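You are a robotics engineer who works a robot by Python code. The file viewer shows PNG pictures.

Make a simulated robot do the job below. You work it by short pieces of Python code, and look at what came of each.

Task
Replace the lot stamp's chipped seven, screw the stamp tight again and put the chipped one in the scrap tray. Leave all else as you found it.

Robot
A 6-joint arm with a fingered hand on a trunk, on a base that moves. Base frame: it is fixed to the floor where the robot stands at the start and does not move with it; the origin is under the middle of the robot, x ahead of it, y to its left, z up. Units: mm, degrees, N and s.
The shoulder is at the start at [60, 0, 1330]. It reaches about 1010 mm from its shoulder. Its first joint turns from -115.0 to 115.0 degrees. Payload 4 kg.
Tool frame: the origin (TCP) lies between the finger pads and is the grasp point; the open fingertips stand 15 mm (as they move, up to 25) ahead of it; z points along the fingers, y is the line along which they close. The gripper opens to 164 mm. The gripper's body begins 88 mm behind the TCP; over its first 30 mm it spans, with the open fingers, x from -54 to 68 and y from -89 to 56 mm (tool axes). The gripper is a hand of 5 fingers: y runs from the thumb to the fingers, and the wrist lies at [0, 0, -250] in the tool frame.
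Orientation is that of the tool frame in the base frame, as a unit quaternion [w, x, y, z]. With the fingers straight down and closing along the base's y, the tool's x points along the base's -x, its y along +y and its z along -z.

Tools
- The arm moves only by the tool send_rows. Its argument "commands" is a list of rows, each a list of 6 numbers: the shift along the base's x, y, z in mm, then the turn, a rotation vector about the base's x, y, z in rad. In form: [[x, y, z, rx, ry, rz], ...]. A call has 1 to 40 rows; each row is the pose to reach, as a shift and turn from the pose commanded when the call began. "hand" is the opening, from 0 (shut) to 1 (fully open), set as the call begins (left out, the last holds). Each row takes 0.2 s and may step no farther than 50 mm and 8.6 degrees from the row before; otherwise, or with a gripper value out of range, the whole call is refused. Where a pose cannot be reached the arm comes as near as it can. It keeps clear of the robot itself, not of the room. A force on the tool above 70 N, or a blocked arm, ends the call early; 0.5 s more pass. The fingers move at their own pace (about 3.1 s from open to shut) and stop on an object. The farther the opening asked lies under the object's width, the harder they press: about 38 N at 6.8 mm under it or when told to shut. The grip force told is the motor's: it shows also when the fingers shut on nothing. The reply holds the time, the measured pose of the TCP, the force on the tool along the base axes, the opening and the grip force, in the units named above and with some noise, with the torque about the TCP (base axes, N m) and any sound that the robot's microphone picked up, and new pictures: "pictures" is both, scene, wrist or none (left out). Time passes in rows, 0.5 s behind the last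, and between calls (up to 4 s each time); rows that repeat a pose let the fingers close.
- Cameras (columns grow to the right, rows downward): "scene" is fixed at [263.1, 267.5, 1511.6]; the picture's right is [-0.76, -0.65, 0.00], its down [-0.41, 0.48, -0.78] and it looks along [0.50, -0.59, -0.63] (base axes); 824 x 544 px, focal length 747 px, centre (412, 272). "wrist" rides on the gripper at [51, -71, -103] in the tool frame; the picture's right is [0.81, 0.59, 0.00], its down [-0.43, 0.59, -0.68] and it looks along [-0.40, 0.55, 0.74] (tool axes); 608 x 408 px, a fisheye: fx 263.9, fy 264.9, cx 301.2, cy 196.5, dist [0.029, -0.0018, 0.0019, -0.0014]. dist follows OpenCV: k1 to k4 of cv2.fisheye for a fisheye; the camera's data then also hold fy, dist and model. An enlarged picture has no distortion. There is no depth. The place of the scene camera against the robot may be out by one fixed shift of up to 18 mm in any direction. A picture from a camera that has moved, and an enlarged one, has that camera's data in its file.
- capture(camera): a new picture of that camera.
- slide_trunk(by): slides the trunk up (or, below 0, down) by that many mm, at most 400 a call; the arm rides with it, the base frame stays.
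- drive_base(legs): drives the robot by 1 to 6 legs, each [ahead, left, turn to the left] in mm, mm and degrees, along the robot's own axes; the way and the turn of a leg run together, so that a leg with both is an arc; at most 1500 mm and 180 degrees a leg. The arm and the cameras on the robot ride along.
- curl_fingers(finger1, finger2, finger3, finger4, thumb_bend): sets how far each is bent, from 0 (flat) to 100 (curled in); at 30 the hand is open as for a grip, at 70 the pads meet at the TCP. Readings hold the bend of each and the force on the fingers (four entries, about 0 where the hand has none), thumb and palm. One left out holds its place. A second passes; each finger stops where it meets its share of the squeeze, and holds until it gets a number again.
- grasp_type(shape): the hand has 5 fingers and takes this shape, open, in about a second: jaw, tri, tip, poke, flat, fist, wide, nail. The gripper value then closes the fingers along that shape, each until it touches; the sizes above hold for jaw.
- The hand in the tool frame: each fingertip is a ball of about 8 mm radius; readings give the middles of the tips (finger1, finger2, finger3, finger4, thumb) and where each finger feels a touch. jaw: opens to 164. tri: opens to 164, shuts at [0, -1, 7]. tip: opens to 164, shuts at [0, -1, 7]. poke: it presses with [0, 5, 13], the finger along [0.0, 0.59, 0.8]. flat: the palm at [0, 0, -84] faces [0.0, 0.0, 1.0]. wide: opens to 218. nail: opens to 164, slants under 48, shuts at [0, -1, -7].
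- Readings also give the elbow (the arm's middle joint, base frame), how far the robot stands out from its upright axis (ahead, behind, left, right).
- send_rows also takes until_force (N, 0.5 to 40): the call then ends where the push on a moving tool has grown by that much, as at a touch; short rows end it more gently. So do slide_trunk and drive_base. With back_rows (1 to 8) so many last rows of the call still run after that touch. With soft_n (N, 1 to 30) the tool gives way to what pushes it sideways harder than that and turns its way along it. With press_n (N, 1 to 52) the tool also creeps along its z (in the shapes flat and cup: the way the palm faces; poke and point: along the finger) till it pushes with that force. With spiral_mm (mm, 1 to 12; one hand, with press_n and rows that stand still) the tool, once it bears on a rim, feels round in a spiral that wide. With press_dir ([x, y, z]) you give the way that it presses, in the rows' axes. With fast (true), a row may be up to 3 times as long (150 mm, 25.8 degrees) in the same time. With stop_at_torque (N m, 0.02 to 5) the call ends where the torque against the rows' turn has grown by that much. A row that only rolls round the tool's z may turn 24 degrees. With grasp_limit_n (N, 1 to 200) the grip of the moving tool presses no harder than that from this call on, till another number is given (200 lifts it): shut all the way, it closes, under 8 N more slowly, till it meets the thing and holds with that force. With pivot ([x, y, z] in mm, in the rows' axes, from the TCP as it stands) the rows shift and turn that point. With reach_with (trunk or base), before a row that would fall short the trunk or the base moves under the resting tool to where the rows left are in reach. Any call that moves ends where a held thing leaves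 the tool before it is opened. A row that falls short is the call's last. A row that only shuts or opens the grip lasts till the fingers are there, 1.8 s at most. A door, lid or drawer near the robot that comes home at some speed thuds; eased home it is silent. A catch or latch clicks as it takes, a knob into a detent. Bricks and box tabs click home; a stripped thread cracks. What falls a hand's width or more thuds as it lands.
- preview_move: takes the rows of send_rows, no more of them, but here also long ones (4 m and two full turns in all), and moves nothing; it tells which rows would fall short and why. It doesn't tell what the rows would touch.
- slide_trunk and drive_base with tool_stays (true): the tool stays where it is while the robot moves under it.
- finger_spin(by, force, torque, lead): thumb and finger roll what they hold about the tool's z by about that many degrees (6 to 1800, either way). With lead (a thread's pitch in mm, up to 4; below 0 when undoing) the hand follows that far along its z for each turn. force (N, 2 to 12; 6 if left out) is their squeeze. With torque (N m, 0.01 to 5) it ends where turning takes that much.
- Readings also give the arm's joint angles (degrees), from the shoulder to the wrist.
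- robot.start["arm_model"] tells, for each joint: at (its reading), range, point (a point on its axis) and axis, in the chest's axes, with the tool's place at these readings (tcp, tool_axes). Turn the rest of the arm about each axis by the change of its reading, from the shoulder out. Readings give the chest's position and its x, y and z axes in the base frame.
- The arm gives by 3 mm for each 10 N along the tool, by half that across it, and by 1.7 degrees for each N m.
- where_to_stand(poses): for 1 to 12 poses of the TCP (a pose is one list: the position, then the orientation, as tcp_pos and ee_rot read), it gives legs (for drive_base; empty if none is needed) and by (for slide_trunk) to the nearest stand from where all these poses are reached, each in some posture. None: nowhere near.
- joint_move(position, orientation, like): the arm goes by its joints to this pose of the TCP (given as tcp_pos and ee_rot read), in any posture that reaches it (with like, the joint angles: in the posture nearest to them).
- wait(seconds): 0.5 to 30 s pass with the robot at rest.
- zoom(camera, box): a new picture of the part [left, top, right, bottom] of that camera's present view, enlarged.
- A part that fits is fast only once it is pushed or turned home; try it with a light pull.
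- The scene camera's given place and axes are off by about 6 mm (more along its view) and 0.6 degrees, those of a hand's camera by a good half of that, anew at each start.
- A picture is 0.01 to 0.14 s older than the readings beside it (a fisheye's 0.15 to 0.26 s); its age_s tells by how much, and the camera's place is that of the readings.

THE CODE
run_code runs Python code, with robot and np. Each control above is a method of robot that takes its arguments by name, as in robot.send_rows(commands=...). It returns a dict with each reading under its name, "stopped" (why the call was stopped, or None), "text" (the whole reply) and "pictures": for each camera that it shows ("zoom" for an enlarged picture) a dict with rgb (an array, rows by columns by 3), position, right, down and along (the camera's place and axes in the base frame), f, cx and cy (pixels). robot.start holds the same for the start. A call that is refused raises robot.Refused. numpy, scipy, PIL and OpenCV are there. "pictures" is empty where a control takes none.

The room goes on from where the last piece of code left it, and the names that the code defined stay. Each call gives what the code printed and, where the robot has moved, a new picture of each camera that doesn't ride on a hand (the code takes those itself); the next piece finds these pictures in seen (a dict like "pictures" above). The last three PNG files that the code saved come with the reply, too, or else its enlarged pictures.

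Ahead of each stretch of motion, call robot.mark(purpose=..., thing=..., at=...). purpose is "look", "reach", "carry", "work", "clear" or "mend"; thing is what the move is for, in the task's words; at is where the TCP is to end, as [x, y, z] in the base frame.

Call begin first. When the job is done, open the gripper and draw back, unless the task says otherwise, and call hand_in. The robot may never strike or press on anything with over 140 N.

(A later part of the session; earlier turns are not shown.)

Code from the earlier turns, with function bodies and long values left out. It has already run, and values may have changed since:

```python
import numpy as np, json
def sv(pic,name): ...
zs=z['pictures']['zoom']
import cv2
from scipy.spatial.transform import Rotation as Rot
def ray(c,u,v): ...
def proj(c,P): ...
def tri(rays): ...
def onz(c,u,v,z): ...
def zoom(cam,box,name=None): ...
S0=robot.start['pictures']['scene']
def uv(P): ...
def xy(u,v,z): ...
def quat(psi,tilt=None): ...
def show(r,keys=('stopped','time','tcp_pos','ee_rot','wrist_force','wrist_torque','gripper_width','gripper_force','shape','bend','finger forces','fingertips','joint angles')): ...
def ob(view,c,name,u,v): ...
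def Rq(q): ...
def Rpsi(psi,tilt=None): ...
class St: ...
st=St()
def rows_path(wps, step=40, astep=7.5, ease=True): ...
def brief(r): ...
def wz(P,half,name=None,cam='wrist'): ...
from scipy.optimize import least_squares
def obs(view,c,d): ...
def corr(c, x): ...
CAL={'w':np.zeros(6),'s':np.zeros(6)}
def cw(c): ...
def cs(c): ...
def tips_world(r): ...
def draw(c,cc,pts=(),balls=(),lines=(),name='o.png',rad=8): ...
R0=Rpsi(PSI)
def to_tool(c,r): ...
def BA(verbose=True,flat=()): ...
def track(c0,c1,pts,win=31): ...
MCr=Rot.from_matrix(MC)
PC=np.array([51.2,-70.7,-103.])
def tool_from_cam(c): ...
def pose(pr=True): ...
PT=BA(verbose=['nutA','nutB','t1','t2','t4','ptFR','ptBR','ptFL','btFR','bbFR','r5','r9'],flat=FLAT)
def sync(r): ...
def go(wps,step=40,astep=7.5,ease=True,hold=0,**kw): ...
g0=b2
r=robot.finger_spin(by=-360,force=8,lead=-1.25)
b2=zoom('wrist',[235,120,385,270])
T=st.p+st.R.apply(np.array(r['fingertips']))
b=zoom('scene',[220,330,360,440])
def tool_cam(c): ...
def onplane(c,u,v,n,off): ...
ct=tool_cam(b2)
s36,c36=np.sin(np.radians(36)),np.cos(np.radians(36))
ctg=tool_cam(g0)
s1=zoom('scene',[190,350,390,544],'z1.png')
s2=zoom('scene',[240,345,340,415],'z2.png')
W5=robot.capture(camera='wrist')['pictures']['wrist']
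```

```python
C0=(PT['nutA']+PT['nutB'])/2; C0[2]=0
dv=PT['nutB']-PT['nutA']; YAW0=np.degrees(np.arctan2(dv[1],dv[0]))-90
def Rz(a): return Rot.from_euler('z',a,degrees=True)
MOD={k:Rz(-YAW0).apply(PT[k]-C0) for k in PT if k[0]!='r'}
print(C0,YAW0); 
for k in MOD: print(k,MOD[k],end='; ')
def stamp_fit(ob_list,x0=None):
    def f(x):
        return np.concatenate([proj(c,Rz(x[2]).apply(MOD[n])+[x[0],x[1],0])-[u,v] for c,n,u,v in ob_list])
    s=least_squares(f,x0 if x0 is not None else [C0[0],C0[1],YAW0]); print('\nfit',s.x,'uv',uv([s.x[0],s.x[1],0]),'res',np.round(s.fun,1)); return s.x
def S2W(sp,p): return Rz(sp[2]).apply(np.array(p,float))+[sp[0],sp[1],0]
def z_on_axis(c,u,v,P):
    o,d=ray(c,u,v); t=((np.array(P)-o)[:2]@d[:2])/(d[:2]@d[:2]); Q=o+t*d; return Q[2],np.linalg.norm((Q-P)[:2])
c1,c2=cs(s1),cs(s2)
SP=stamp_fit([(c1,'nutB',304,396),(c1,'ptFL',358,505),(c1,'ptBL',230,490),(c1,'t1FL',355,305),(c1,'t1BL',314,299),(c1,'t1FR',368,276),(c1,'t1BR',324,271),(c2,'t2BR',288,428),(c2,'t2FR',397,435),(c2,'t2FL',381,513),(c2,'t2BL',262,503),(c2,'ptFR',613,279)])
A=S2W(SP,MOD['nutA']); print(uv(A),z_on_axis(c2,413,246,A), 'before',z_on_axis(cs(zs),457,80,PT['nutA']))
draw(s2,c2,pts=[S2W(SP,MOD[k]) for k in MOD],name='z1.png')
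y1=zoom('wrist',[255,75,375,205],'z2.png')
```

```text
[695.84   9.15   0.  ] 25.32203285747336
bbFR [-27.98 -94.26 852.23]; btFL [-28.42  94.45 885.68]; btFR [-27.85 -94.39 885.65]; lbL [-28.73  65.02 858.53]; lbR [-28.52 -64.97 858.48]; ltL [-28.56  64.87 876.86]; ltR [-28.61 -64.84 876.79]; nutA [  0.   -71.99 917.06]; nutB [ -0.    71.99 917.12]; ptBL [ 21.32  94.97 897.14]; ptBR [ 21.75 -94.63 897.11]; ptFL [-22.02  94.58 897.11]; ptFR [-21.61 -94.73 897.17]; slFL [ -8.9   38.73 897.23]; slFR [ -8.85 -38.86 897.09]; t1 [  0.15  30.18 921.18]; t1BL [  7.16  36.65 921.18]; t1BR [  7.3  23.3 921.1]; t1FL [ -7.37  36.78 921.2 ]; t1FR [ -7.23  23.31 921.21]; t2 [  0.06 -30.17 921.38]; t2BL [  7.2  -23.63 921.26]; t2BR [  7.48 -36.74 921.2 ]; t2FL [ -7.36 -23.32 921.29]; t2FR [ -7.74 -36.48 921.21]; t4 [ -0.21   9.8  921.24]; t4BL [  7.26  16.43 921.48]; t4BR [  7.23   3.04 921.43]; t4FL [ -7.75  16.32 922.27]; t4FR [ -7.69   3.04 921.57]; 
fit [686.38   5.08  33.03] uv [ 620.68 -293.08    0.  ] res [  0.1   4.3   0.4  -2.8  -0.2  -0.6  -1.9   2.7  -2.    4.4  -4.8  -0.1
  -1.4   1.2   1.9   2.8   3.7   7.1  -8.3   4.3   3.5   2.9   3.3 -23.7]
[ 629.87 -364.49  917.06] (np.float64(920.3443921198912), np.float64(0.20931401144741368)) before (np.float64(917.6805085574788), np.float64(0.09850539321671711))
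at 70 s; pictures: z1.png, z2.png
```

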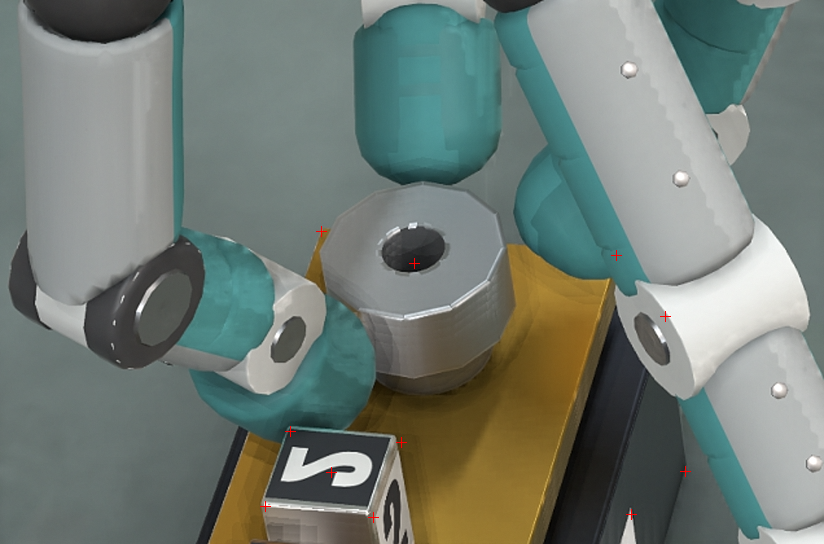

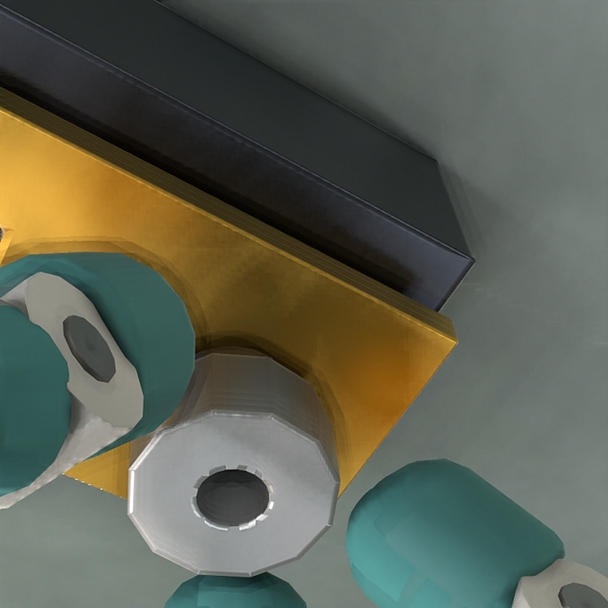

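```python
for k in list(MOD):
    m=MOD[k]
    if k[:2]=='pt': MOD[k]=np.array([np.sign(m[0])*21.65,np.sign(m[1])*94.7,897.13])
    if k[:2]=='bt': MOD[k]=np.array([np.sign(m[0])*28.3,np.sign(m[1])*94.5,885.66])
    if k[:2]=='bb': MOD[k]=np.array([np.sign(m[0])*28.3,np.sign(m[1])*94.5,852.23])
for nm,b in (('t1',30.1),('t4',10.03),('t7',-10.03),('t2',-30.1)):
    MOD[nm]=np.array([0,b,921.22])
    for s,(da,db) in dict(FL=(-1,1),FR=(-1,-1),BL=(1,1),BR=(1,-1)).items(): MOD[nm+s]=np.array([7.35*da,b+6.65*db,921.22])
for nm,z in (('bt',885.66),('bb',852.23)):
    for s,(da,db) in dict(FL=(-1,1),FR=(-1,-1),BL=(1,1),BR=(1,-1)).items(): MOD[nm+s]=np.array([28.3*da,94.5*db,z])
SP=stamp_fit([(c1,'nutB',304,396),(c1,'ptFL',358,505),(c1,'ptBL',230,490),(c1,'t1FL',355,305),(c1,'t1BL',314,299),(c1,'t1FR',368,276),(c1,'t1BR',324,271),(c2,'t2BR',288,428),(c2,'t2FR',397,435),(c2,'t2FL',381,513),(c2,'t2BL',262,503),(c1,'btFL',382,519),(c1,'btBL',219,502)])
A=S2W(SP,MOD['nutA']); print(uv(A),z_on_axis(c2,413,246,A), 'before',z_on_axis(cs(zs),457,80,PT['nutA']))
y2=zoom('wrist',[25,0,205,150],'z1.png')
```

```text
fit [686.73   4.46  33.31] uv [ 620.73 -293.79    0.  ] res [ 1.9  2.6  1.3 -4.7  1.1 -2.9 -0.7  0.9 -1.5  3.  -3.5 -1.4 -0.7 -0.2
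  3.2 -1.2  1.8  1.  -7.1 -0.5  2.9  0.1  1.5  2.4 -1.3  2.2]
[ 630.26 -365.15  917.06] (np.float64(919.5466848121612), np.float64(0.23756037683227346)) before (np.float64(917.6805085574788), np.float64(0.09850539321671711))
at 70 s; pictures: z1.png
```

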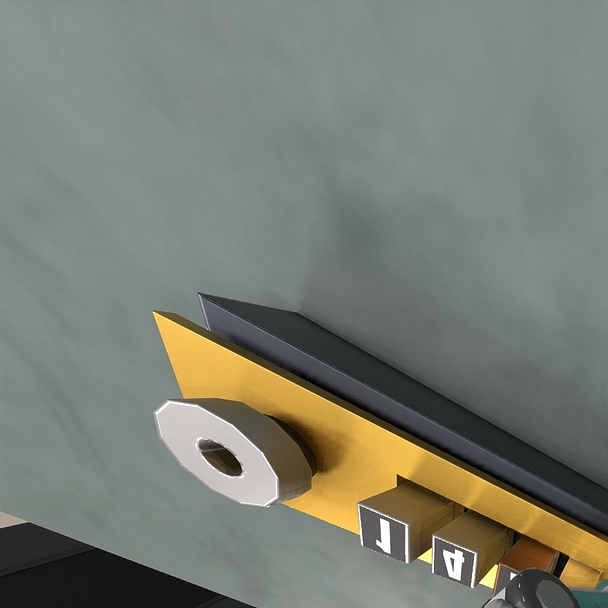

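```python
def psi_of(R):
    yv=R.apply([0,1,0]); return np.degrees(np.arctan2(yv[1],yv[0]))-90
def meas(r):
    p1,R1=pose(False); p2=np.array(r['tcp_pos']); R2=Rq(r['ee_rot'])
    return 0.7*p1+0.3*p2, Rot.from_rotvec(0.3*(R2*R1.inv()).as_rotvec())*R1
def sync(r):
    st.r=r; st.p,st.R=meas(r)
def brief(r,tips=False):
    p,R=meas(r); st.mp,st.mR=p,R
    print('t',r['time'],'stop',r['stopped'],'| uv',uv(p),'dev',uv(p-st.p),'psi %.1f'%psi_of(R),'tilt',np.degrees(uv(R.apply([0,0,1]))[:2]),'F',uv(r.get('mean force',r['wrist_force'])),'T',r['wrist_torque'],'w',r['gripper_width'],'gf',r['gripper_force'],'ff',r['finger forces'],'J7',r['joint angles'][6])
    if tips: print('   tips',[r['fingertips'][i] for i in (1,2,4)])
    ex=[l for l in r['text'].split('\n') if not any(l.startswith(k) for k in ('time','tcp_pos','ee_rot','wrist_','gripper_','shape','bend','finger forces','fingertips','joint angles','elbow','trunk travel','robot x','stands out','chest','mean force','joints allow'))]
    if ex: print('   ',ex)
def send(rows,tips=False,**kw):
    r=robot.send_rows(commands=[[float(a) for a in w] for w in rows],**kw)
    if r['stopped'] or 'press_n' in kw or 'soft_n' in kw: sync(r)
    else:
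        st.r=r; st.p=st.p+np.array(rows[-1][:3]); st.R=Rot.from_rotvec(rows[-1][3:])*st.R
    brief(r,tips); return r
def go(wps,step=40,astep=7.5,ease=True,hold=0,**kw):
    rows,p,R=rows_path(wps,step,astep,ease)
    return send(rows+[rows[-1]]*hold,**kw)
def roll_rows(deg,dz=0,step=23,pre=None):
    n=int(np.ceil(abs(deg)/step)); base=np.zeros(6) if pre is None else np.array(pre[-1],float)
    rows=[] if pre is None else list(pre)
    for i in range(1,n+1):
        R=Rz(deg*i/n)*Rot.from_rotvec(base[3:])
        rows.append(list(base[:3]+[0,0,dz*i/n])+list(R.as_rotvec()))
    return rows
sync(r); print(uv(st.p),psi_of(st.R))
NA=xy(630.3,-365.3,0)
pre,_,_=rows_path([(NA+[0,0,922.8],Rpsi(psi_of(st.R)-5))])
rows=roll_rows(-81,pre=pre)
r=send(rows)
r=send([[0]*6]*3,hand=0.0,grasp_limit_n=8,tips=True)
b2=zoom('wrist',[235,120,385,270],'z1.png')
```

```text
[ 630.23 -366.15  922.65] -172.18526150033236
t 71.0 stop None | uv [ 630.23 -366.15  922.92] dev [-0.07 -0.85  0.12] psi -258.2 tilt [-0.25 -0.11] F [ 0.04  0.09 -0.1 ] T [0.01, 0.01, -0.02] w 27.9 gf 0.2 ff [0.0, 0.1, 0.1, 0.1, 0.1, 0.1] J7 144.7
t 72.7 stop None | uv [ 630.82 -366.6   922.61] dev [ 0.52 -1.3  -0.19] psi -257.9 tilt [-0.23 -0.08] F [ 0.69 -0.25  0.42] T [0.0, -0.04, 0.01] w 20.1 gf 7.8 ff [0.1, 4.4, 4.1, 0.1, 7.9, 0.1] J7 144.4
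   tips [[11.0, 14.9, 7.1], [-11.6, 13.7, 6.1], [0.0, -18.0, 6.4]]
    ['touch: [-, [7.3, 11.4, 7.0], [-6.4, 9.8, 6.1], -, [0.8, -12.0, 7.2]]']
at 73 s; pictures: scene, z1.png
```

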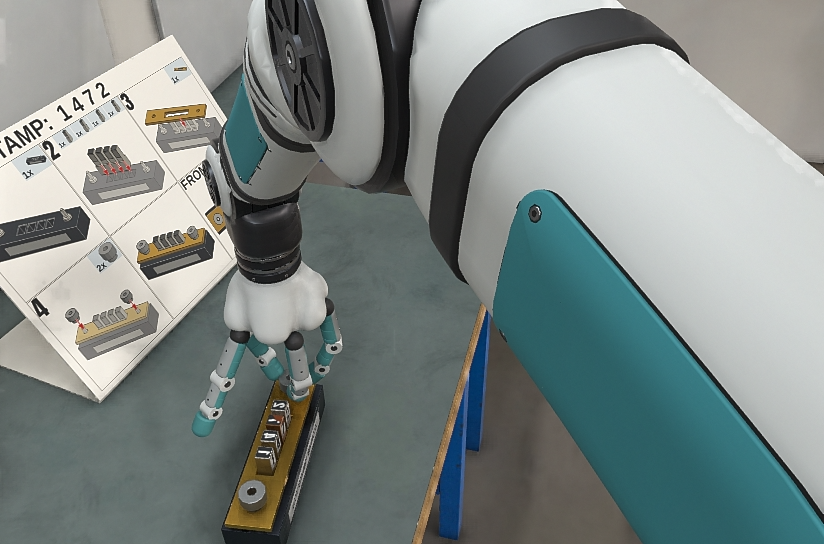

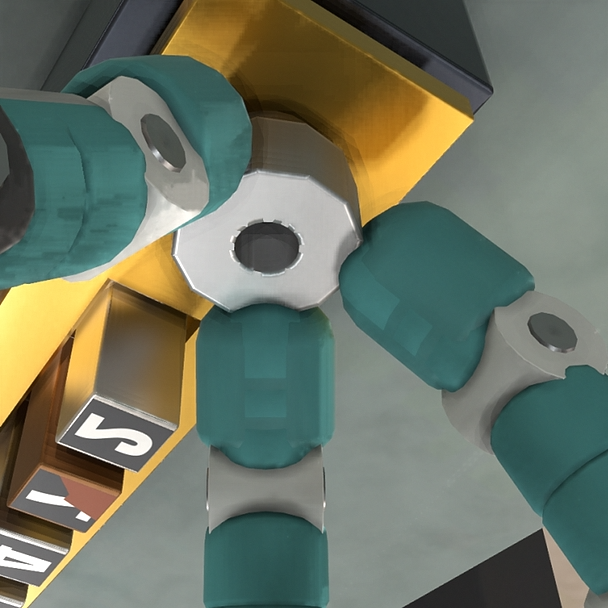

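```python
sb=zoom('scene',[190,350,390,544])
try:
    r=send(roll_rows(220,dz=1.0),stop_at_torque=0.12,tips=True)
except robot.Refused as e:
    print('refused',e)
    r=send(roll_rows(220),stop_at_torque=0.12,tips=True)
b2=zoom('wrist',[235,120,385,270],'z1.png')
s1n=zoom('scene',[190,350,390,544],'z2.png')
print(track(sb,s1n,[(304,396),(358,505),(230,490)])-[(304,396),(358,505),(230,490)])
```

```text
t 73.8 stop stopped in row 4: the torque grew by the amount asked; the commanded pose is now the measured one | uv [ 630.86 -365.89  923.25] dev [0. 0. 0.] psi -220.1 tilt [-0.25  0.13] F [-0.2  1.2  0.8] T [0.34, 0.21, 0.22] w 19.9 gf 7.7 ff [0.1, 4.3, 3.9, 3.2, 7.7, 0.0] J7 106.5
   tips [[12.3, 15.1, 7.3], [-9.1, 14.8, 6.8], [-0.3, -17.1, 6.2]]
    ['touch: [-, [7.4, 11.1, 6.9], [-7.0, 8.7, 6.9], [-102.9, -31.5, 3.8], [1.0, -11.6, 7.0]]', 'stopped in row 4: the torque grew by the amount asked; the commanded pose is now the measured one']
[[0.   0.06]
 [0.14 0.17]
 [0.03 0.28]]
at 74 s; pictures: scene, z1.png, z2.png
```

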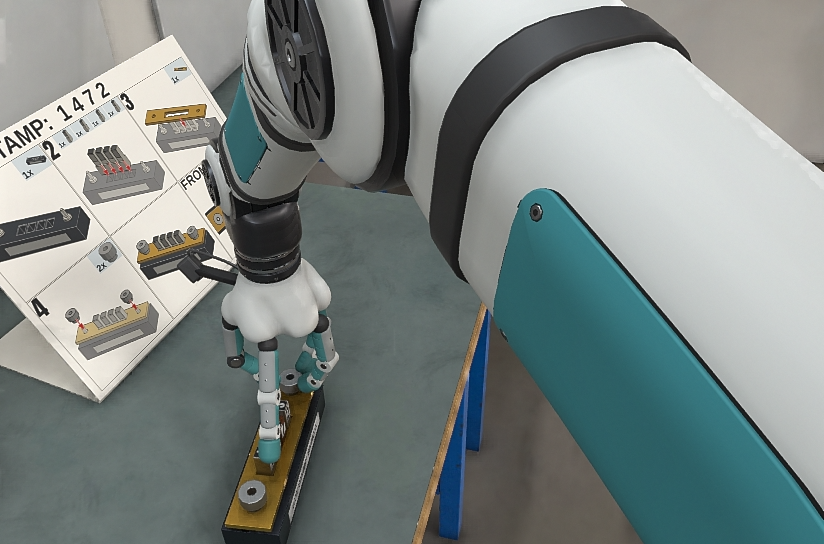

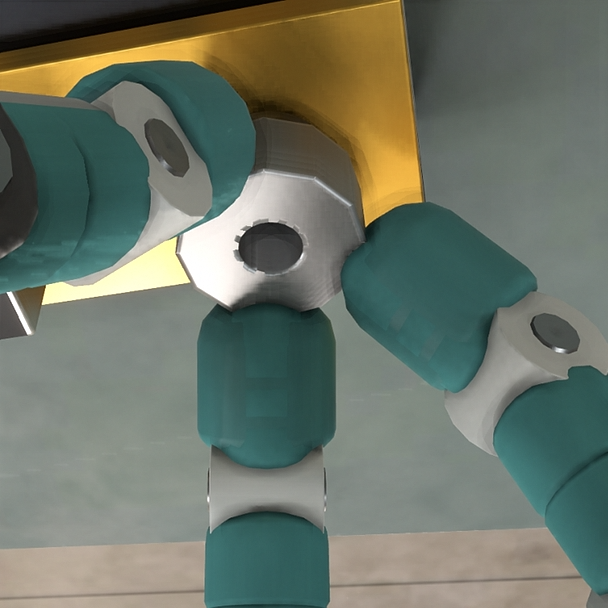

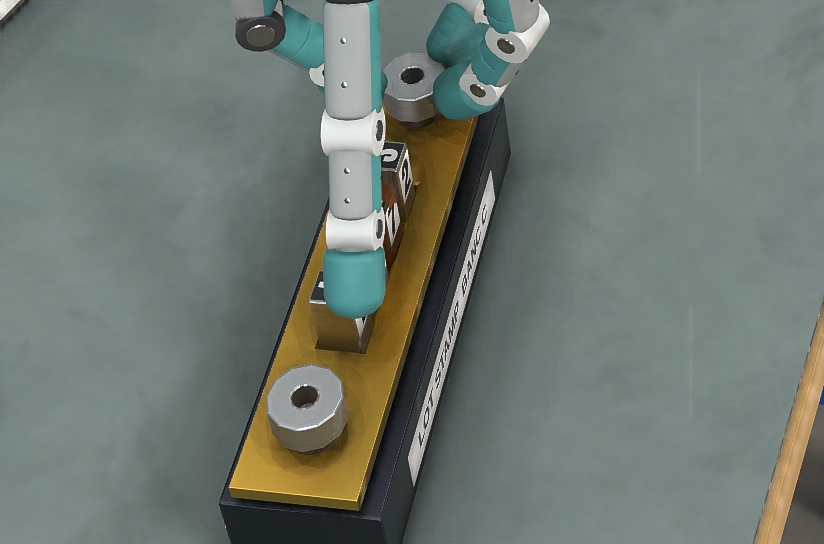

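```python
print(r['text'])
a=zoom('scene',[230,400,310,490],'z1.png')
W6=robot.capture(camera='wrist')['pictures']['wrist']; sv(W6,'w.png')
```

```text
time: 73.8
tcp_pos: [726.8, -55.3, 923.3]
ee_rot: [0.001, 0.94, -0.342, -0.002]
wrist_force: [-0.7, 1.0, 0.8]
wrist_torque: [0.34, 0.21, 0.22]
gripper_width: 19.9
gripper_force: 7.7
shape: tip
bend: [27.0, 65.0, 65.0, 14.0, 65.0]
finger forces: [0.1, 4.3, 3.9, 3.2, 7.7, 0.0]
fingertips: [[89.7, -28.8, 5.3], [12.3, 15.1, 7.3], [-9.1, 14.8, 6.8], [-102.7, -31.0, -1.5], [-0.3, -17.1, 6.2]]
touch: [-, [7.4, 11.1, 6.9], [-7.0, 8.7, 6.9], [-102.9, -31.5, 3.8], [1.0, -11.6, 7.0]]
joint angles: [49.1, 70.5, 0.0, 60.3, -0.2, 49.3, 106.5]
elbow: [424.5, 77.1, 1412.4]
joints allow a turn about the tool's z of: [60.0, -280.0]
trunk travel left (down, up): [-858.0, 132.0]
robot x, y, heading: [47.5, 189.5, 25.6]
stands out: [619.0, 333.0, 308.0, 594.0]
chest position: [53.2, 188.5, 1329.4]
chest axes: [[0.9027, 0.4302, -0.0014], [-0.4302, 0.9027, 0.0013], [0.0018, -0.0006, 1.0]]
stopped in row 4: the torque grew by the amount asked; the commanded pose is now the measured one
at 74 s; pictures: z1.png, w.png
```

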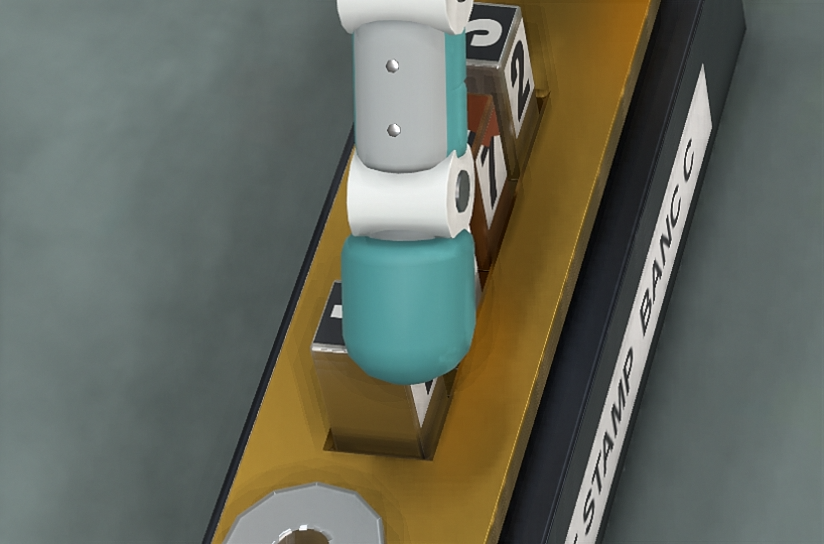

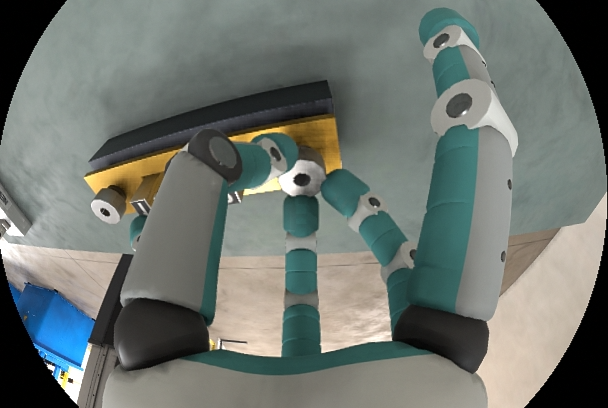

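```python
p0=xy(630.82,-366.6,922.61); Rr=Rpsi(-257.9)
for t in ([-111.9,-37.2,-11.7],[-102.7,-31,-1.5],[-89.7,-28.8,5.3]):
    print(proj(cs(S0),p0+Rr.apply(t)), proj(cs(sb),p0+Rr.apply(t)))
draw(sb,cs(sb),balls=[p0+Rr.apply(t) for t in ([-111.9,-37.2,-11.7],[-89.7,-28.8,5.3])],name='z1.png')
```

```text
[190.52 426.87] [133.01 215.58]
[203.58 429.34] [169.65 222.52]
[215.03 425.47] [201.76 211.68]
at 74 s; pictures: z1.png
```

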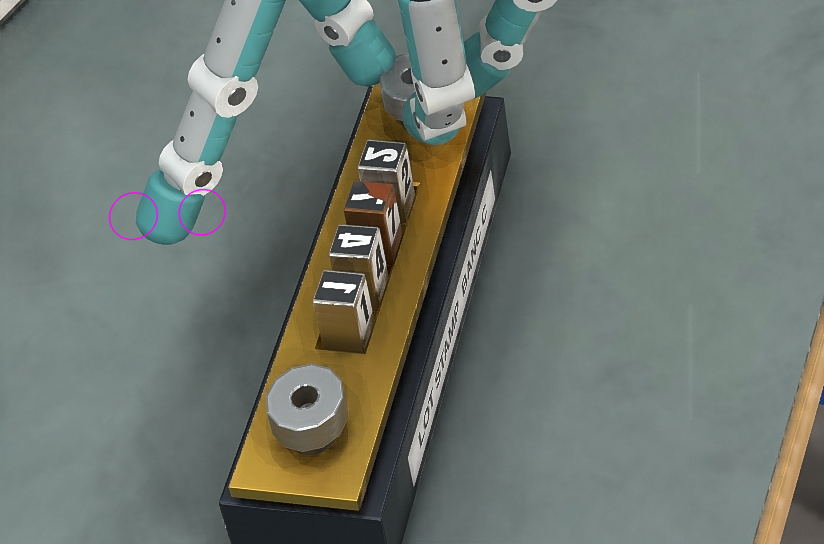

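```python
robot.mark(purpose='mend',thing='spare fingers off the types',at=[float(a) for a in st.p])
r=robot.curl_fingers(finger1=0,finger4=0); print(r['text']); brief(r)
```

```text
time: 74.8
tcp_pos: [727.3, -55.1, 923.1]
ee_rot: [0.002, 0.94, -0.342, 0.0]
wrist_force: [-0.2, 0.9, 0.5]
mean force: [-0.1, 0.27, 0.84]
wrist_torque: [0.02, -0.01, 0.03]
gripper_width: 85.6
gripper_force: 8.6
shape: fingers
bend: [18.0, 64.0, 65.0, 12.0, 66.0]
finger forces: [0.0, 4.4, 4.3, 0.4, 7.4, 0.0]
fingertips: [[99.4, -31.4, -1.0], [12.3, 15.1, 7.3], [-10.9, 14.7, 7.2], [-104.6, -32.4, -4.2], [-0.3, -17.1, 6.2]]
touch: [-, [7.1, 12.9, 7.4], [-6.7, 8.8, 7.1], [-104.6, -32.3, 2.9], [0.9, -10.7, 7.1]]
joint angles: [49.0, 70.4, 0.0, 60.7, -0.4, 48.8, 106.9]
elbow: [423.4, 79.4, 1412.2]
trunk travel left (down, up): [-858.0, 132.0]
robot x, y, heading: [47.5, 189.5, 25.6]
stands out: [619.0, 333.0, 308.0, 602.0]
chest position: [53.3, 188.8, 1329.4]
chest axes: [[0.9027, 0.4303, -0.0015], [-0.4303, 0.9027, 0.0011], [0.0018, -0.0004, 1.0]]
t 74.8 stop None | uv [ 630.72 -365.67  923.16] dev [-0.15  0.22 -0.09] psi -220.2 tilt [-0.17 -0.21] F [0.03 0.29 0.84] T [0.02, -0.01, 0.03] w 85.6 gf 8.6 ff [0.0, 4.4, 4.3, 0.4, 7.4, 0.0] J7 106.9
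    ['touch: [-, [7.1, 12.9, 7.4], [-6.7, 8.8, 7.1], [-104.6, -32.3, 2.9], [0.9, -10.7, 7.1]]']
at 75 s; pictures: scene
```

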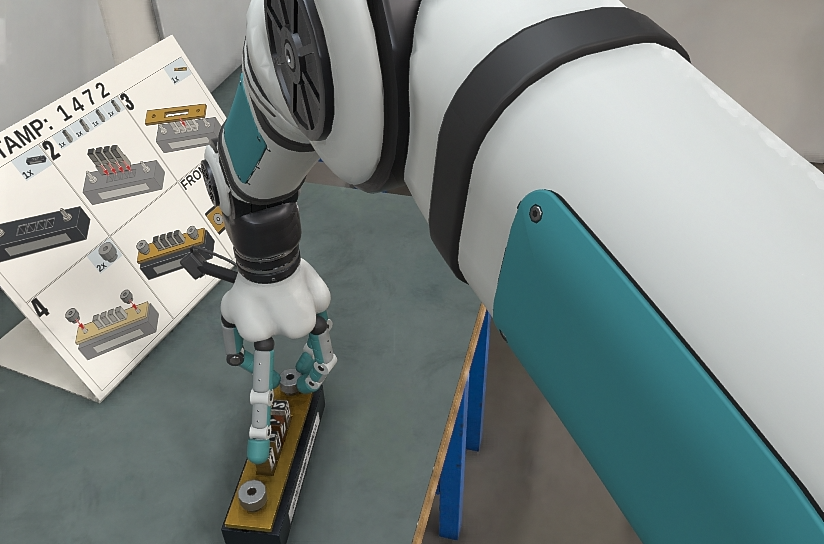

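```python
robot.mark(purpose='work',thing='right nut of the stamp',at=[float(a) for a in xy(630.5,-365.4,930)])
rows=roll_rows(182,dz=0.9,pre=[[0]*6]*2)
r=send(rows,stop_at_torque=0.12,tips=True); print(r['bend'],r['fingertips'])
b2=zoom('wrist',[235,120,385,270],'z1.png')
s1n=zoom('scene',[190,350,390,544],'z2.png')
print(track(sb,s1n,[(304,396),(358,505),(230,490)])-[(304,396),(358,505),(230,490)])
```

```text
t 77.2 stop None | uv [ 630.18 -365.94  923.77] dev [-0.69 -0.06 -0.38] psi -38.0 tilt [-0.33  0.37] F [-3.81  0.61  1.2 ] T [-0.04, 0.05, -0.02] w 87.9 gf 8.0 ff [0.1, 4.6, 3.2, 0.0, 8.9, 0.0] J7 -75.7
   tips [[11.4, 15.2, 6.3], [-11.4, 13.6, 6.4], [-0.3, -17.1, 6.2]]
    ['touch: [-, [6.4, 10.6, 6.1], [-6.8, 9.6, 6.5], -, [0.5, -12.3, 6.9]]']
[17.0, 65.0, 65.0, 14.0, 66.0] [[101.0, -33.0, -1.8], [11.4, 15.2, 6.3], [-11.4, 13.6, 6.4], [-101.4, -32.7, -1.8], [-0.3, -17.1, 6.2]]
[[-0.02 -0.01]
 [ 0.03  0.05]
 [ 0.08 -0.03]]
at 77 s; pictures: scene, z1.png, z2.png
```

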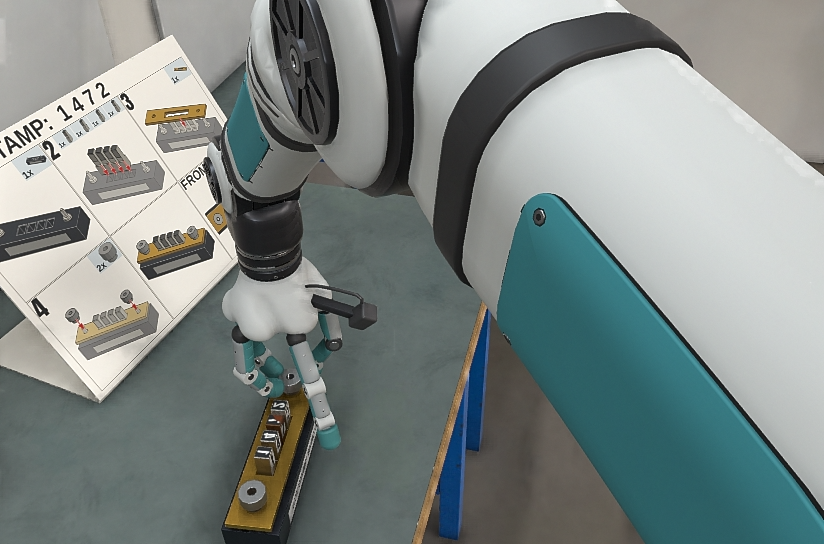

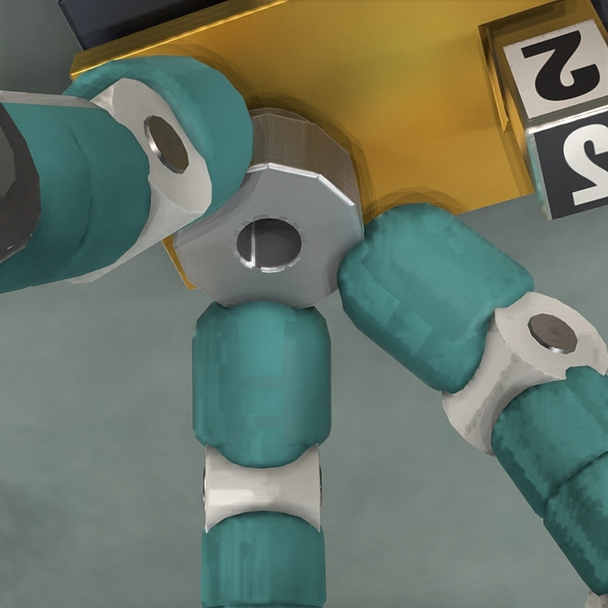

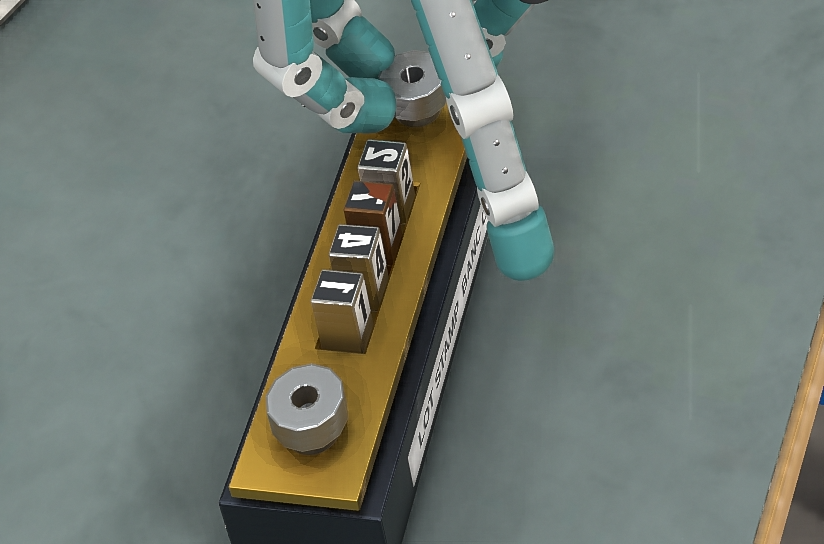

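```python
r=robot.curl_fingers(finger1=0,finger4=0,finger2=62,finger3=62,thumb_bend=62); brief(r); print(r['bend'],r['fingertips'])
s2n=zoom('scene',[240,345,340,415],'z2.png')
b2=zoom('wrist',[235,120,385,270],'z1.png')
```

```text
t 78.5 stop None | uv [ 631.33 -366.64  923.7 ] dev [ 0.47 -0.76 -0.45] psi -38.4 tilt [-0.17  0.34] F [-0.82  0.28  0.5 ] T [-0.02, 0.0, 0.02] w 98.4 gf 0.0 ff [0.0, 0.1, 0.1, 0.1, 0.0, 0.0] J7 -75.4
[1.0, 62.0, 62.0, 14.0, 61.0] [[111.5, -35.8, -10.5], [14.0, 18.7, 6.0], [-14.2, 20.2, 6.5], [-101.4, -32.7, -1.8], [-0.5, -25.0, 5.7]]
at 78 s; pictures: scene, z2.png, z1.png
```

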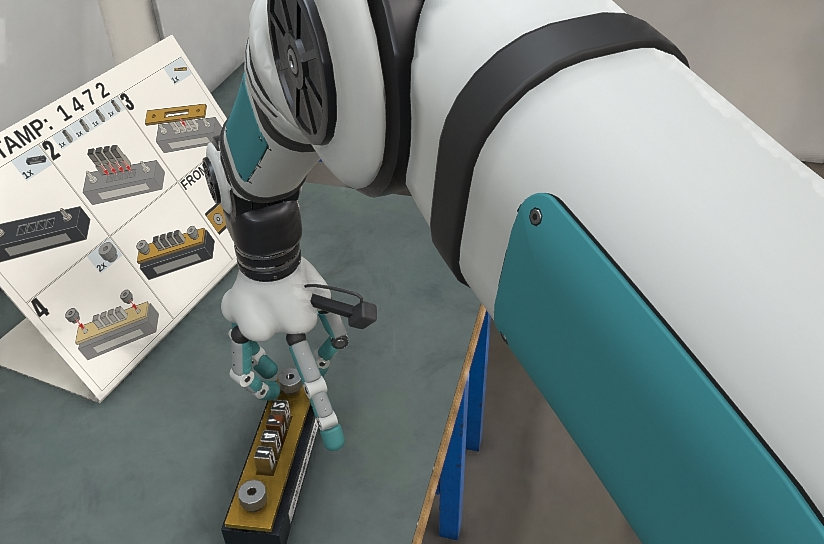

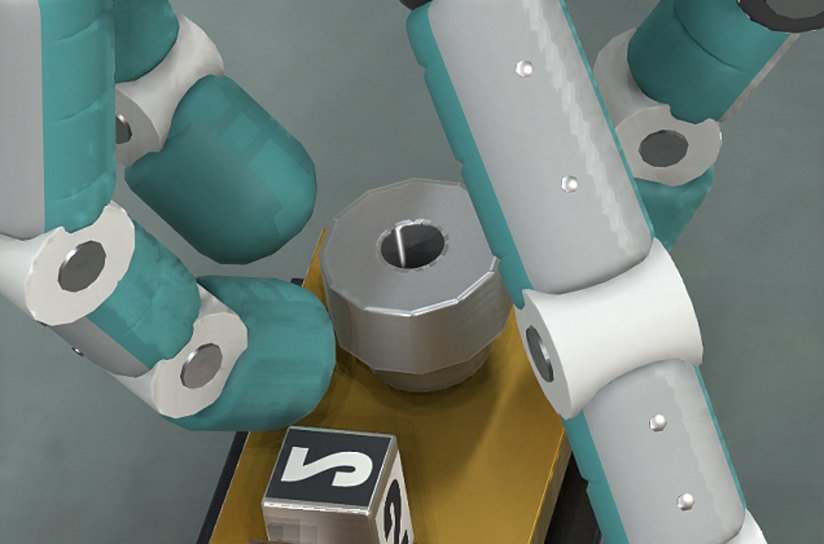

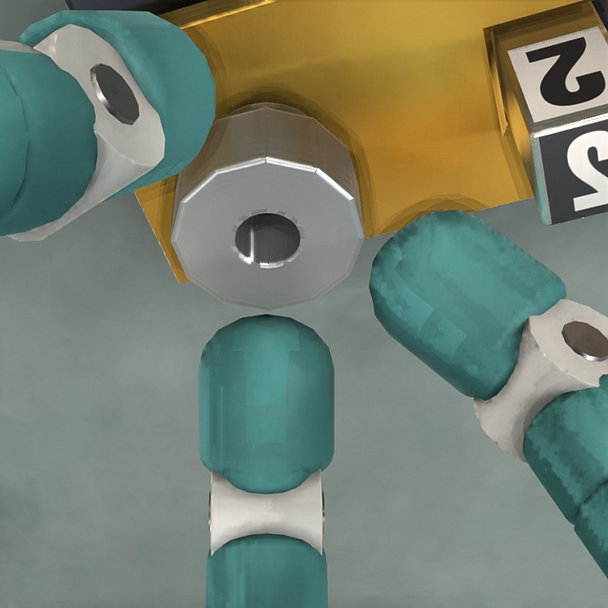

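```python
def helix(deg,zs,step=23,dxy=(0,0,0),pre=None):
    # zs: function of fraction -> dz
    n=int(np.ceil(abs(deg)/step)); rows=[]
    for i in range(1,n+1):
        rows.append(list(np.array(dxy)*i/n+[0,0,zs(i/n)])+list(Rz(deg*i/n).as_rotvec()))
    return rows
def hump(h,end): return lambda t: end*t+h*min(1,t/0.2,(1-t)/0.2)
cur=psi_of(st.R); print(cur,uv(st.p))
rows=helix(-220,hump(5,0.0),dxy=xy(0.2,0.3,0))
try: r=send(rows,hand=0.19,stop_at_torque=0.12,tips=True)
except robot.Refused as e:
    print('refused',e); r=send(rows,hand=0.19,fast=True,stop_at_torque=0.12,tips=True)
print(r['bend'],r['fingertips'])
```

```text
-38.06279415248462 [ 630.86 -365.89  924.15]
refused row 1 steps farther than a row can; nothing moved
t 81.0 stop None | uv [ 631.64 -365.95  923.56] dev [ 0.58 -0.36 -0.59] psi -258.6 tilt [-0.11 -0.19] F [-0.62 -0.14 -0.1 ] T [-0.02, -0.02, -0.01] w 31.5 gf 0.0 ff [0.1, 0.1, 0.0, 0.1, 0.1, 0.1] J7 145.2
   tips [[14.0, 18.7, 6.0], [-13.8, 18.4, 7.5], [-0.3, -24.1, 5.9]]
[0.0, 63.0, 62.0, 0.0, 62.0] [[113.1, -36.1, -11.2], [14.0, 18.7, 6.0], [-13.8, 18.4, 7.5], [-113.7, -37.3, -10.9], [-0.3, -24.1, 5.9]]
at 81 s; pictures: scene
```

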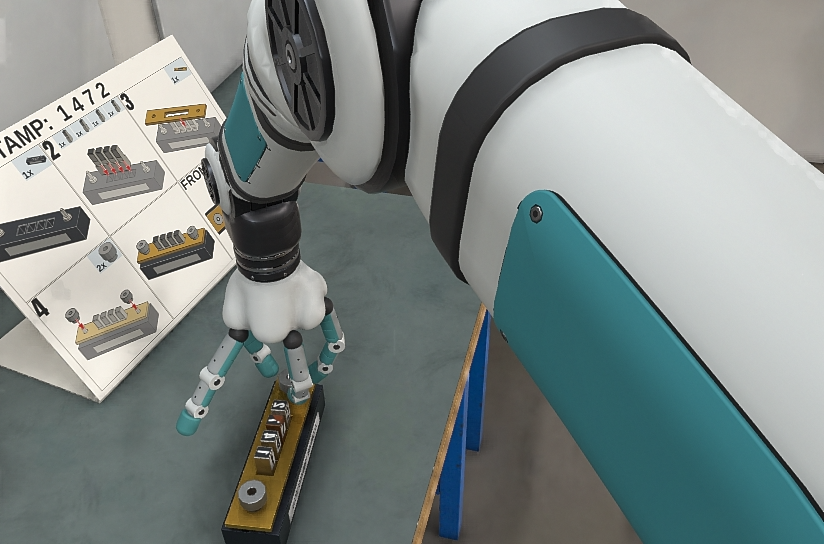

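```python
r=robot.curl_fingers(finger2=70,finger3=70,thumb_bend=70); brief(r,True); print(r['bend'])
bA=zoom('wrist',[235,120,385,270],'z1.png')
if r['bend'][0]<4 and r['bend'][3]<4 and r['gripper_force']>4:
    r=send(roll_rows(294,dz=0.9),stop_at_torque=0.12,tips=True); print(r['bend'])
b2=zoom('wrist',[235,120,385,270],'z2.png')
s2m=zoom('scene',[240,345,340,415],'z3.png')
```

```text
t 82.2 stop None | uv [ 633.12 -365.06  924.54] dev [2.05 0.53 0.39] psi -258.3 tilt [-0.06 -0.21] F [ 0.41 -0.25  0.7 ] T [0.01, 0.01, 0.04] w 101.2 gf 2.1 ff [0.0, 1.3, 1.0, 0.0, 3.1, 0.1] J7 144.9
   tips [[11.4, 16.4, 7.4], [-11.4, 16.6, 7.8], [0.3, -16.7, 6.0]]
    ['touch: [-, [6.6, 11.8, 8.1], [-6.2, 11.0, 7.6], -, [0.0, -11.4, 7.5]]']
[0.0, 64.0, 64.0, 0.0, 66.0]
at 82 s; pictures: scene, z1.png, z2.png, z3.png
```

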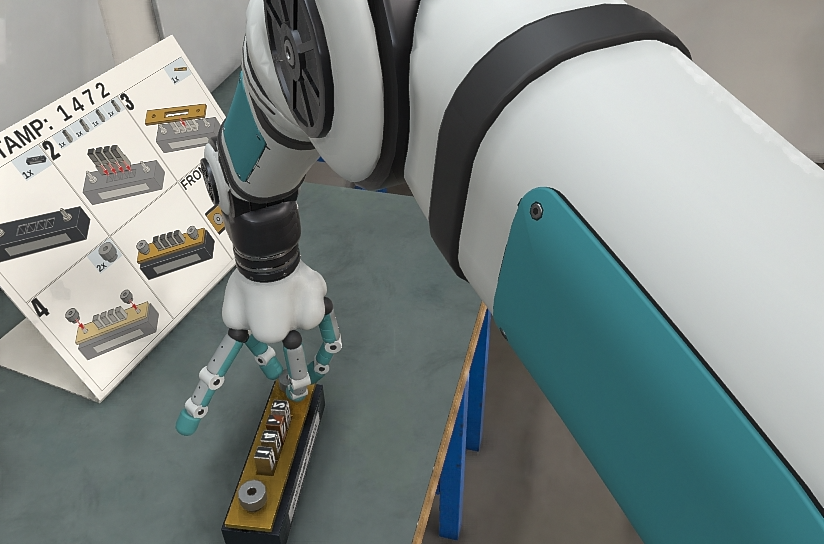

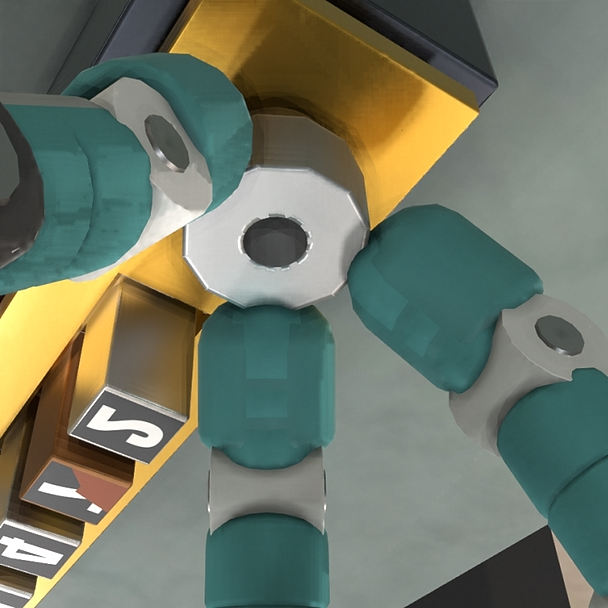

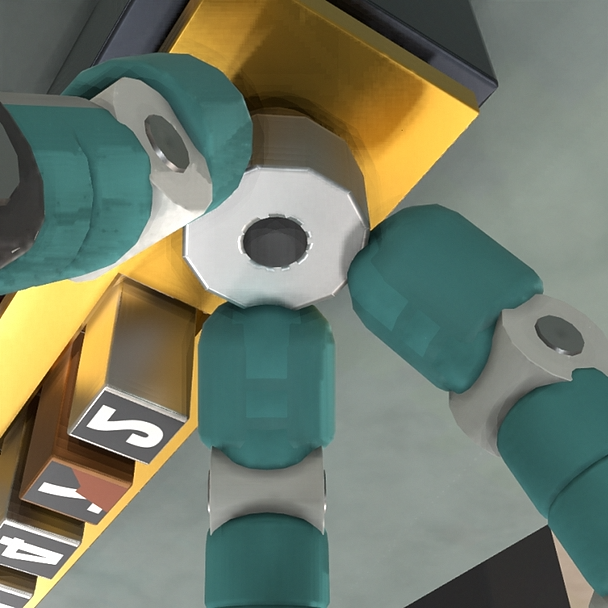

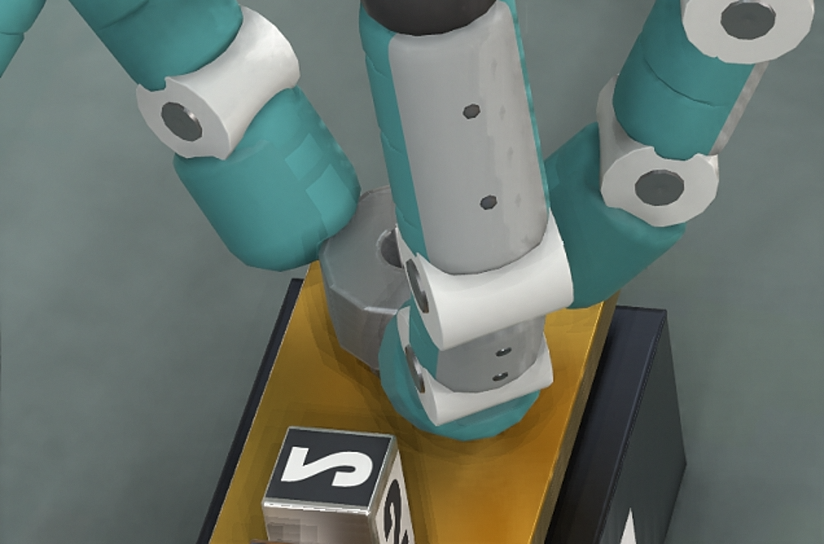

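```python
rows=helix(294,lambda t:0.6*t,dxy=xy(-0.8,-0.2,0))
r=send(rows,stop_at_torque=0.12,tips=True); print(r['bend'])
b2=zoom('wrist',[235,120,385,270],'z2.png')
s2m=zoom('scene',[240,345,340,415],'z3.png')
```

```text
t 85.2 stop None | uv [ 630.9  -367.61  924.46] dev [ 0.63 -1.82 -0.28] psi 35.8 tilt [-0.44  0.01] F [-0.36 -2.6   3.2 ] T [-0.03, -0.02, -0.01] w 101.4 gf 4.1 ff [0.1, 1.4, 1.6, 0.1, 4.0, 0.1] J7 -149.3
   tips [[11.4, 16.4, 7.4], [-11.6, 15.5, 8.7], [-0.1, -16.4, 8.9]]
    ['touch: [-, [8.4, 10.7, 7.8], [-6.5, 10.8, 9.5], -, [-1.5, -11.2, 8.8]]']
[0.0, 64.0, 64.0, 0.0, 69.0]
at 85 s; pictures: scene, z2.png, z3.png
```

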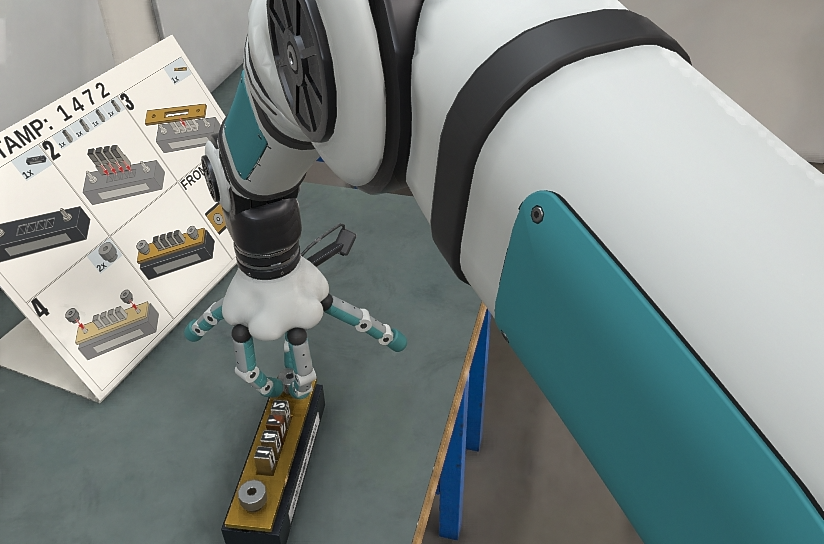

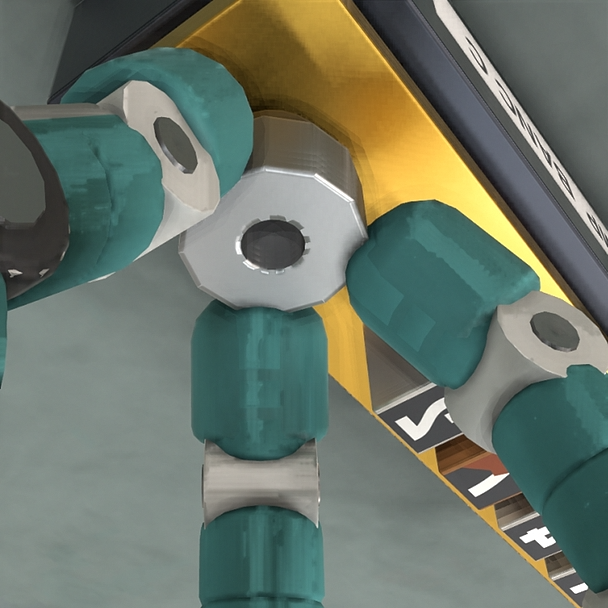

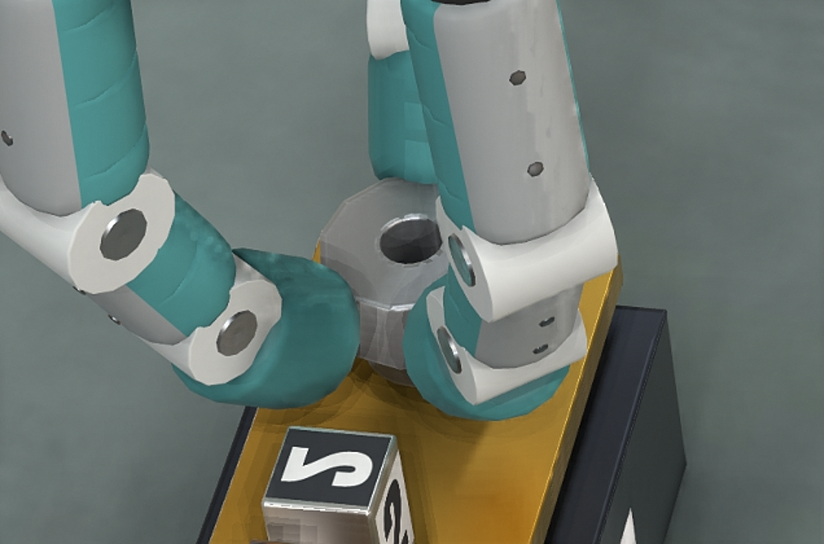

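```python
def hole(c,guess=(268,243),win=60):
    g=cv2.cvtColor(np.asarray(c['rgb']).astype(np.uint8),cv2.COLOR_RGB2GRAY).astype(np.float32); g=cv2.GaussianBlur(g,(0,0),1.2)
    t=np.ones((76,88),np.uint8); cv2.ellipse(t,(44,38),(32,25),0,0,360,0,-1)
    x0,y0=int(guess[0]-44-win//2),int(guess[1]-38-win//2)
    m=cv2.matchTemplate(g[y0:y0+76+win,x0:x0+88+win],t.astype(np.float32),cv2.TM_CCOEFF_NORMED)
    _,mx,_,l=cv2.minMaxLoc(m); return np.array([x0+l[0]+44,y0+l[1]+38]),round(mx,2)
def nut_in_tool(c,**k):
    q,mx=hole(c,**k); o,d=ray(tool_cam(c),*q); t=-(o[:2]@d[:2])/(d[:2]@d[:2]); return q,mx,o+t*d
for c in (g0,bA,b2): print(nut_in_tool(c))
def stamp_shift():
    s=zoom('scene',[190,350,390,544]); P=[(304,396),(358,505),(230,490)]
    return np.round(track(sb,s,P)-P,1).ravel()
def stroke(a0,a1,z0,dz,centre,hmp=5,close=72,stop=0.12):
    cur=psi_of(st.R); cur=cur if cur<90 else cur-360
    if cur<-270+0: pass
    d=a0-st.psi; dp=centre-st.p; 
    rows=[[0]*6]+helix(d,hump(hmp,z0-st.p[2]),dxy=[dp[0],dp[1],0])
    r=send(rows,hand=0.19,fast=True,stop_at_torque=0.15)
    if r['stopped']: return r
    st.psi=a0
    r=robot.curl_fingers(finger2=close,finger3=close,thumb_bend=close); brief(r)
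    c=zoom('wrist',[235,120,385,270]); print('   nut in tool at grip',nut_in_tool(c))
    assert r['bend'][0]<4 and r['bend'][3]<4
    r=send(helix(a1-a0,lambda t:dz*t),stop_at_torque=stop,tips=True)
    if not r['stopped']: st.psi=a1
    st.c=zoom('wrist',[235,120,385,270]); print('   nut in tool at end',nut_in_tool(st.c),'stamp',stamp_shift())
    return r
st.psi=psi_of(st.R); print(st.psi)
CA=xy(630.0,-365.3,0)
for i in range(2):
    r=stroke(-260,38,924.3+0.5*i,1.8,CA)
    if r['stopped']: break
sv(st.c,'z2.png'); s2m=zoom('scene',[240,345,340,415],'z3.png')
```

```text
(array([265, 258]), 0.92, array([-0.11, -0.08,  2.14]))
(array([275, 241]), 0.96, array([1.02, 0.71, 5.77]))
(array([273, 244]), 0.94, array([0.79, 0.55, 5.13]))
35.93720584751537
t 88.5 stop None | uv [ 630.22 -365.66  924.02] dev [ 0.22 -0.36 -0.28] psi -260.4 tilt [-0.28 -0.22] F [ 0.73 -0.79  0.4 ] T [0.0, -0.02, 0.0] w 30.4 gf 0.1 ff [0.1, 0.0, 0.1, 0.1, 0.1, 0.0] J7 147.1
t 89.7 stop None | uv [ 631.96 -365.67  925.31] dev [ 1.96 -0.37  1.01] psi -260.1 tilt [-0.24 -0.31] F [0.8  0.33 0.43] T [0.04, 0.02, 0.04] w 101.2 gf 3.3 ff [0.0, 1.1, 1.2, 0.0, 3.9, 0.0] J7 146.8
    ['touch: [-, [9.0, 10.7, 8.2], [-8.4, 9.8, 8.2], -, [2.4, -12.0, 9.5]]']
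   nut in tool at grip (array([271, 241]), 0.96, array([0.57, 0.4 , 5.79]))
t 92.7 stop None | uv [ 631.18 -366.1   927.06] dev [ 1.18 -0.8   0.96] psi 38.1 tilt [-0.33 -0.17] F [-0.07 -1.52  0.7 ] T [-0.02, 0.01, -0.02] w 101.8 gf 2.8 ff [0.0, 0.9, 1.3, 0.0, 3.7, 0.1] J7 -151.4
   tips [[11.6, 16.1, 8.6], [-12.5, 15.8, 9.1], [-0.8, -16.3, 9.3]]
    ['touch: [-, [7.0, 11.6, 7.1], [-7.1, 10.9, 8.8], -, [0.0, -11.1, 9.0]]']
   nut in tool at end (array([268, 244]), 0.95, array([0.23, 0.16, 5.14])) stamp [-0.  -0.   0.   0.   0.1 -0. ]
t 96.1 stop None | uv [ 630.47 -366.23  924.8 ] dev [ 0.47 -0.93  0.  ] psi -260.4 tilt [-0.22 -0.27] F [0.44 0.45 0.  ] T [0.03, 0.01, -0.01] w 30.6 gf 0.0 ff [0.0, 0.0, 0.0, 0.0, 0.0, 0.1] J7 147.0
t 97.3 stop None | uv [ 629.99 -366.65  926.07] dev [-0.01 -1.35  1.27] psi -260.2 tilt [-0.22 -0.36] F [ 0.65 -0.13  0.71] T [0.0, 0.0, 0.01] w 101.1 gf 2.7 ff [0.1, 1.1, 1.2, 0.0, 3.5, 0.1] J7 147.0
    ['touch: [-, [9.1, 10.1, 7.6], [-9.7, 11.4, 7.7], -, [-1.7, -12.1, 7.7]]']
   nut in tool at grip (array([269, 249]), 0.96, array([0.33, 0.24, 4.06]))
t 100.4 stop None | uv [ 630.91 -366.06  926.84] dev [ 0.91 -0.76  0.24] psi 37.9 tilt [-0.33  0.21] F [-0.71 -3.1   0.5 ] T [-0.03, 0.01, -0.01] w 101.3 gf 2.2 ff [0.0, 1.0, 0.5, 0.1, 3.4, 0.0] J7 -151.7
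   tips [[11.1, 15.3, 8.6], [-12.1, 15.0, 8.8], [-0.7, -18.3, 7.5]]
    ['touch: [-, [7.2, 11.3, 8.1], [-7.3, 10.8, 8.2], -, [0.0, -11.4, 8.5]]']
   nut in tool at end (array([265, 246]), 0.95, array([-0.11, -0.08,  4.71])) stamp [-0.  -0.   0.   0.   0.1 -0. ]
at 100 s; pictures: scene, z2.png, z3.png
```

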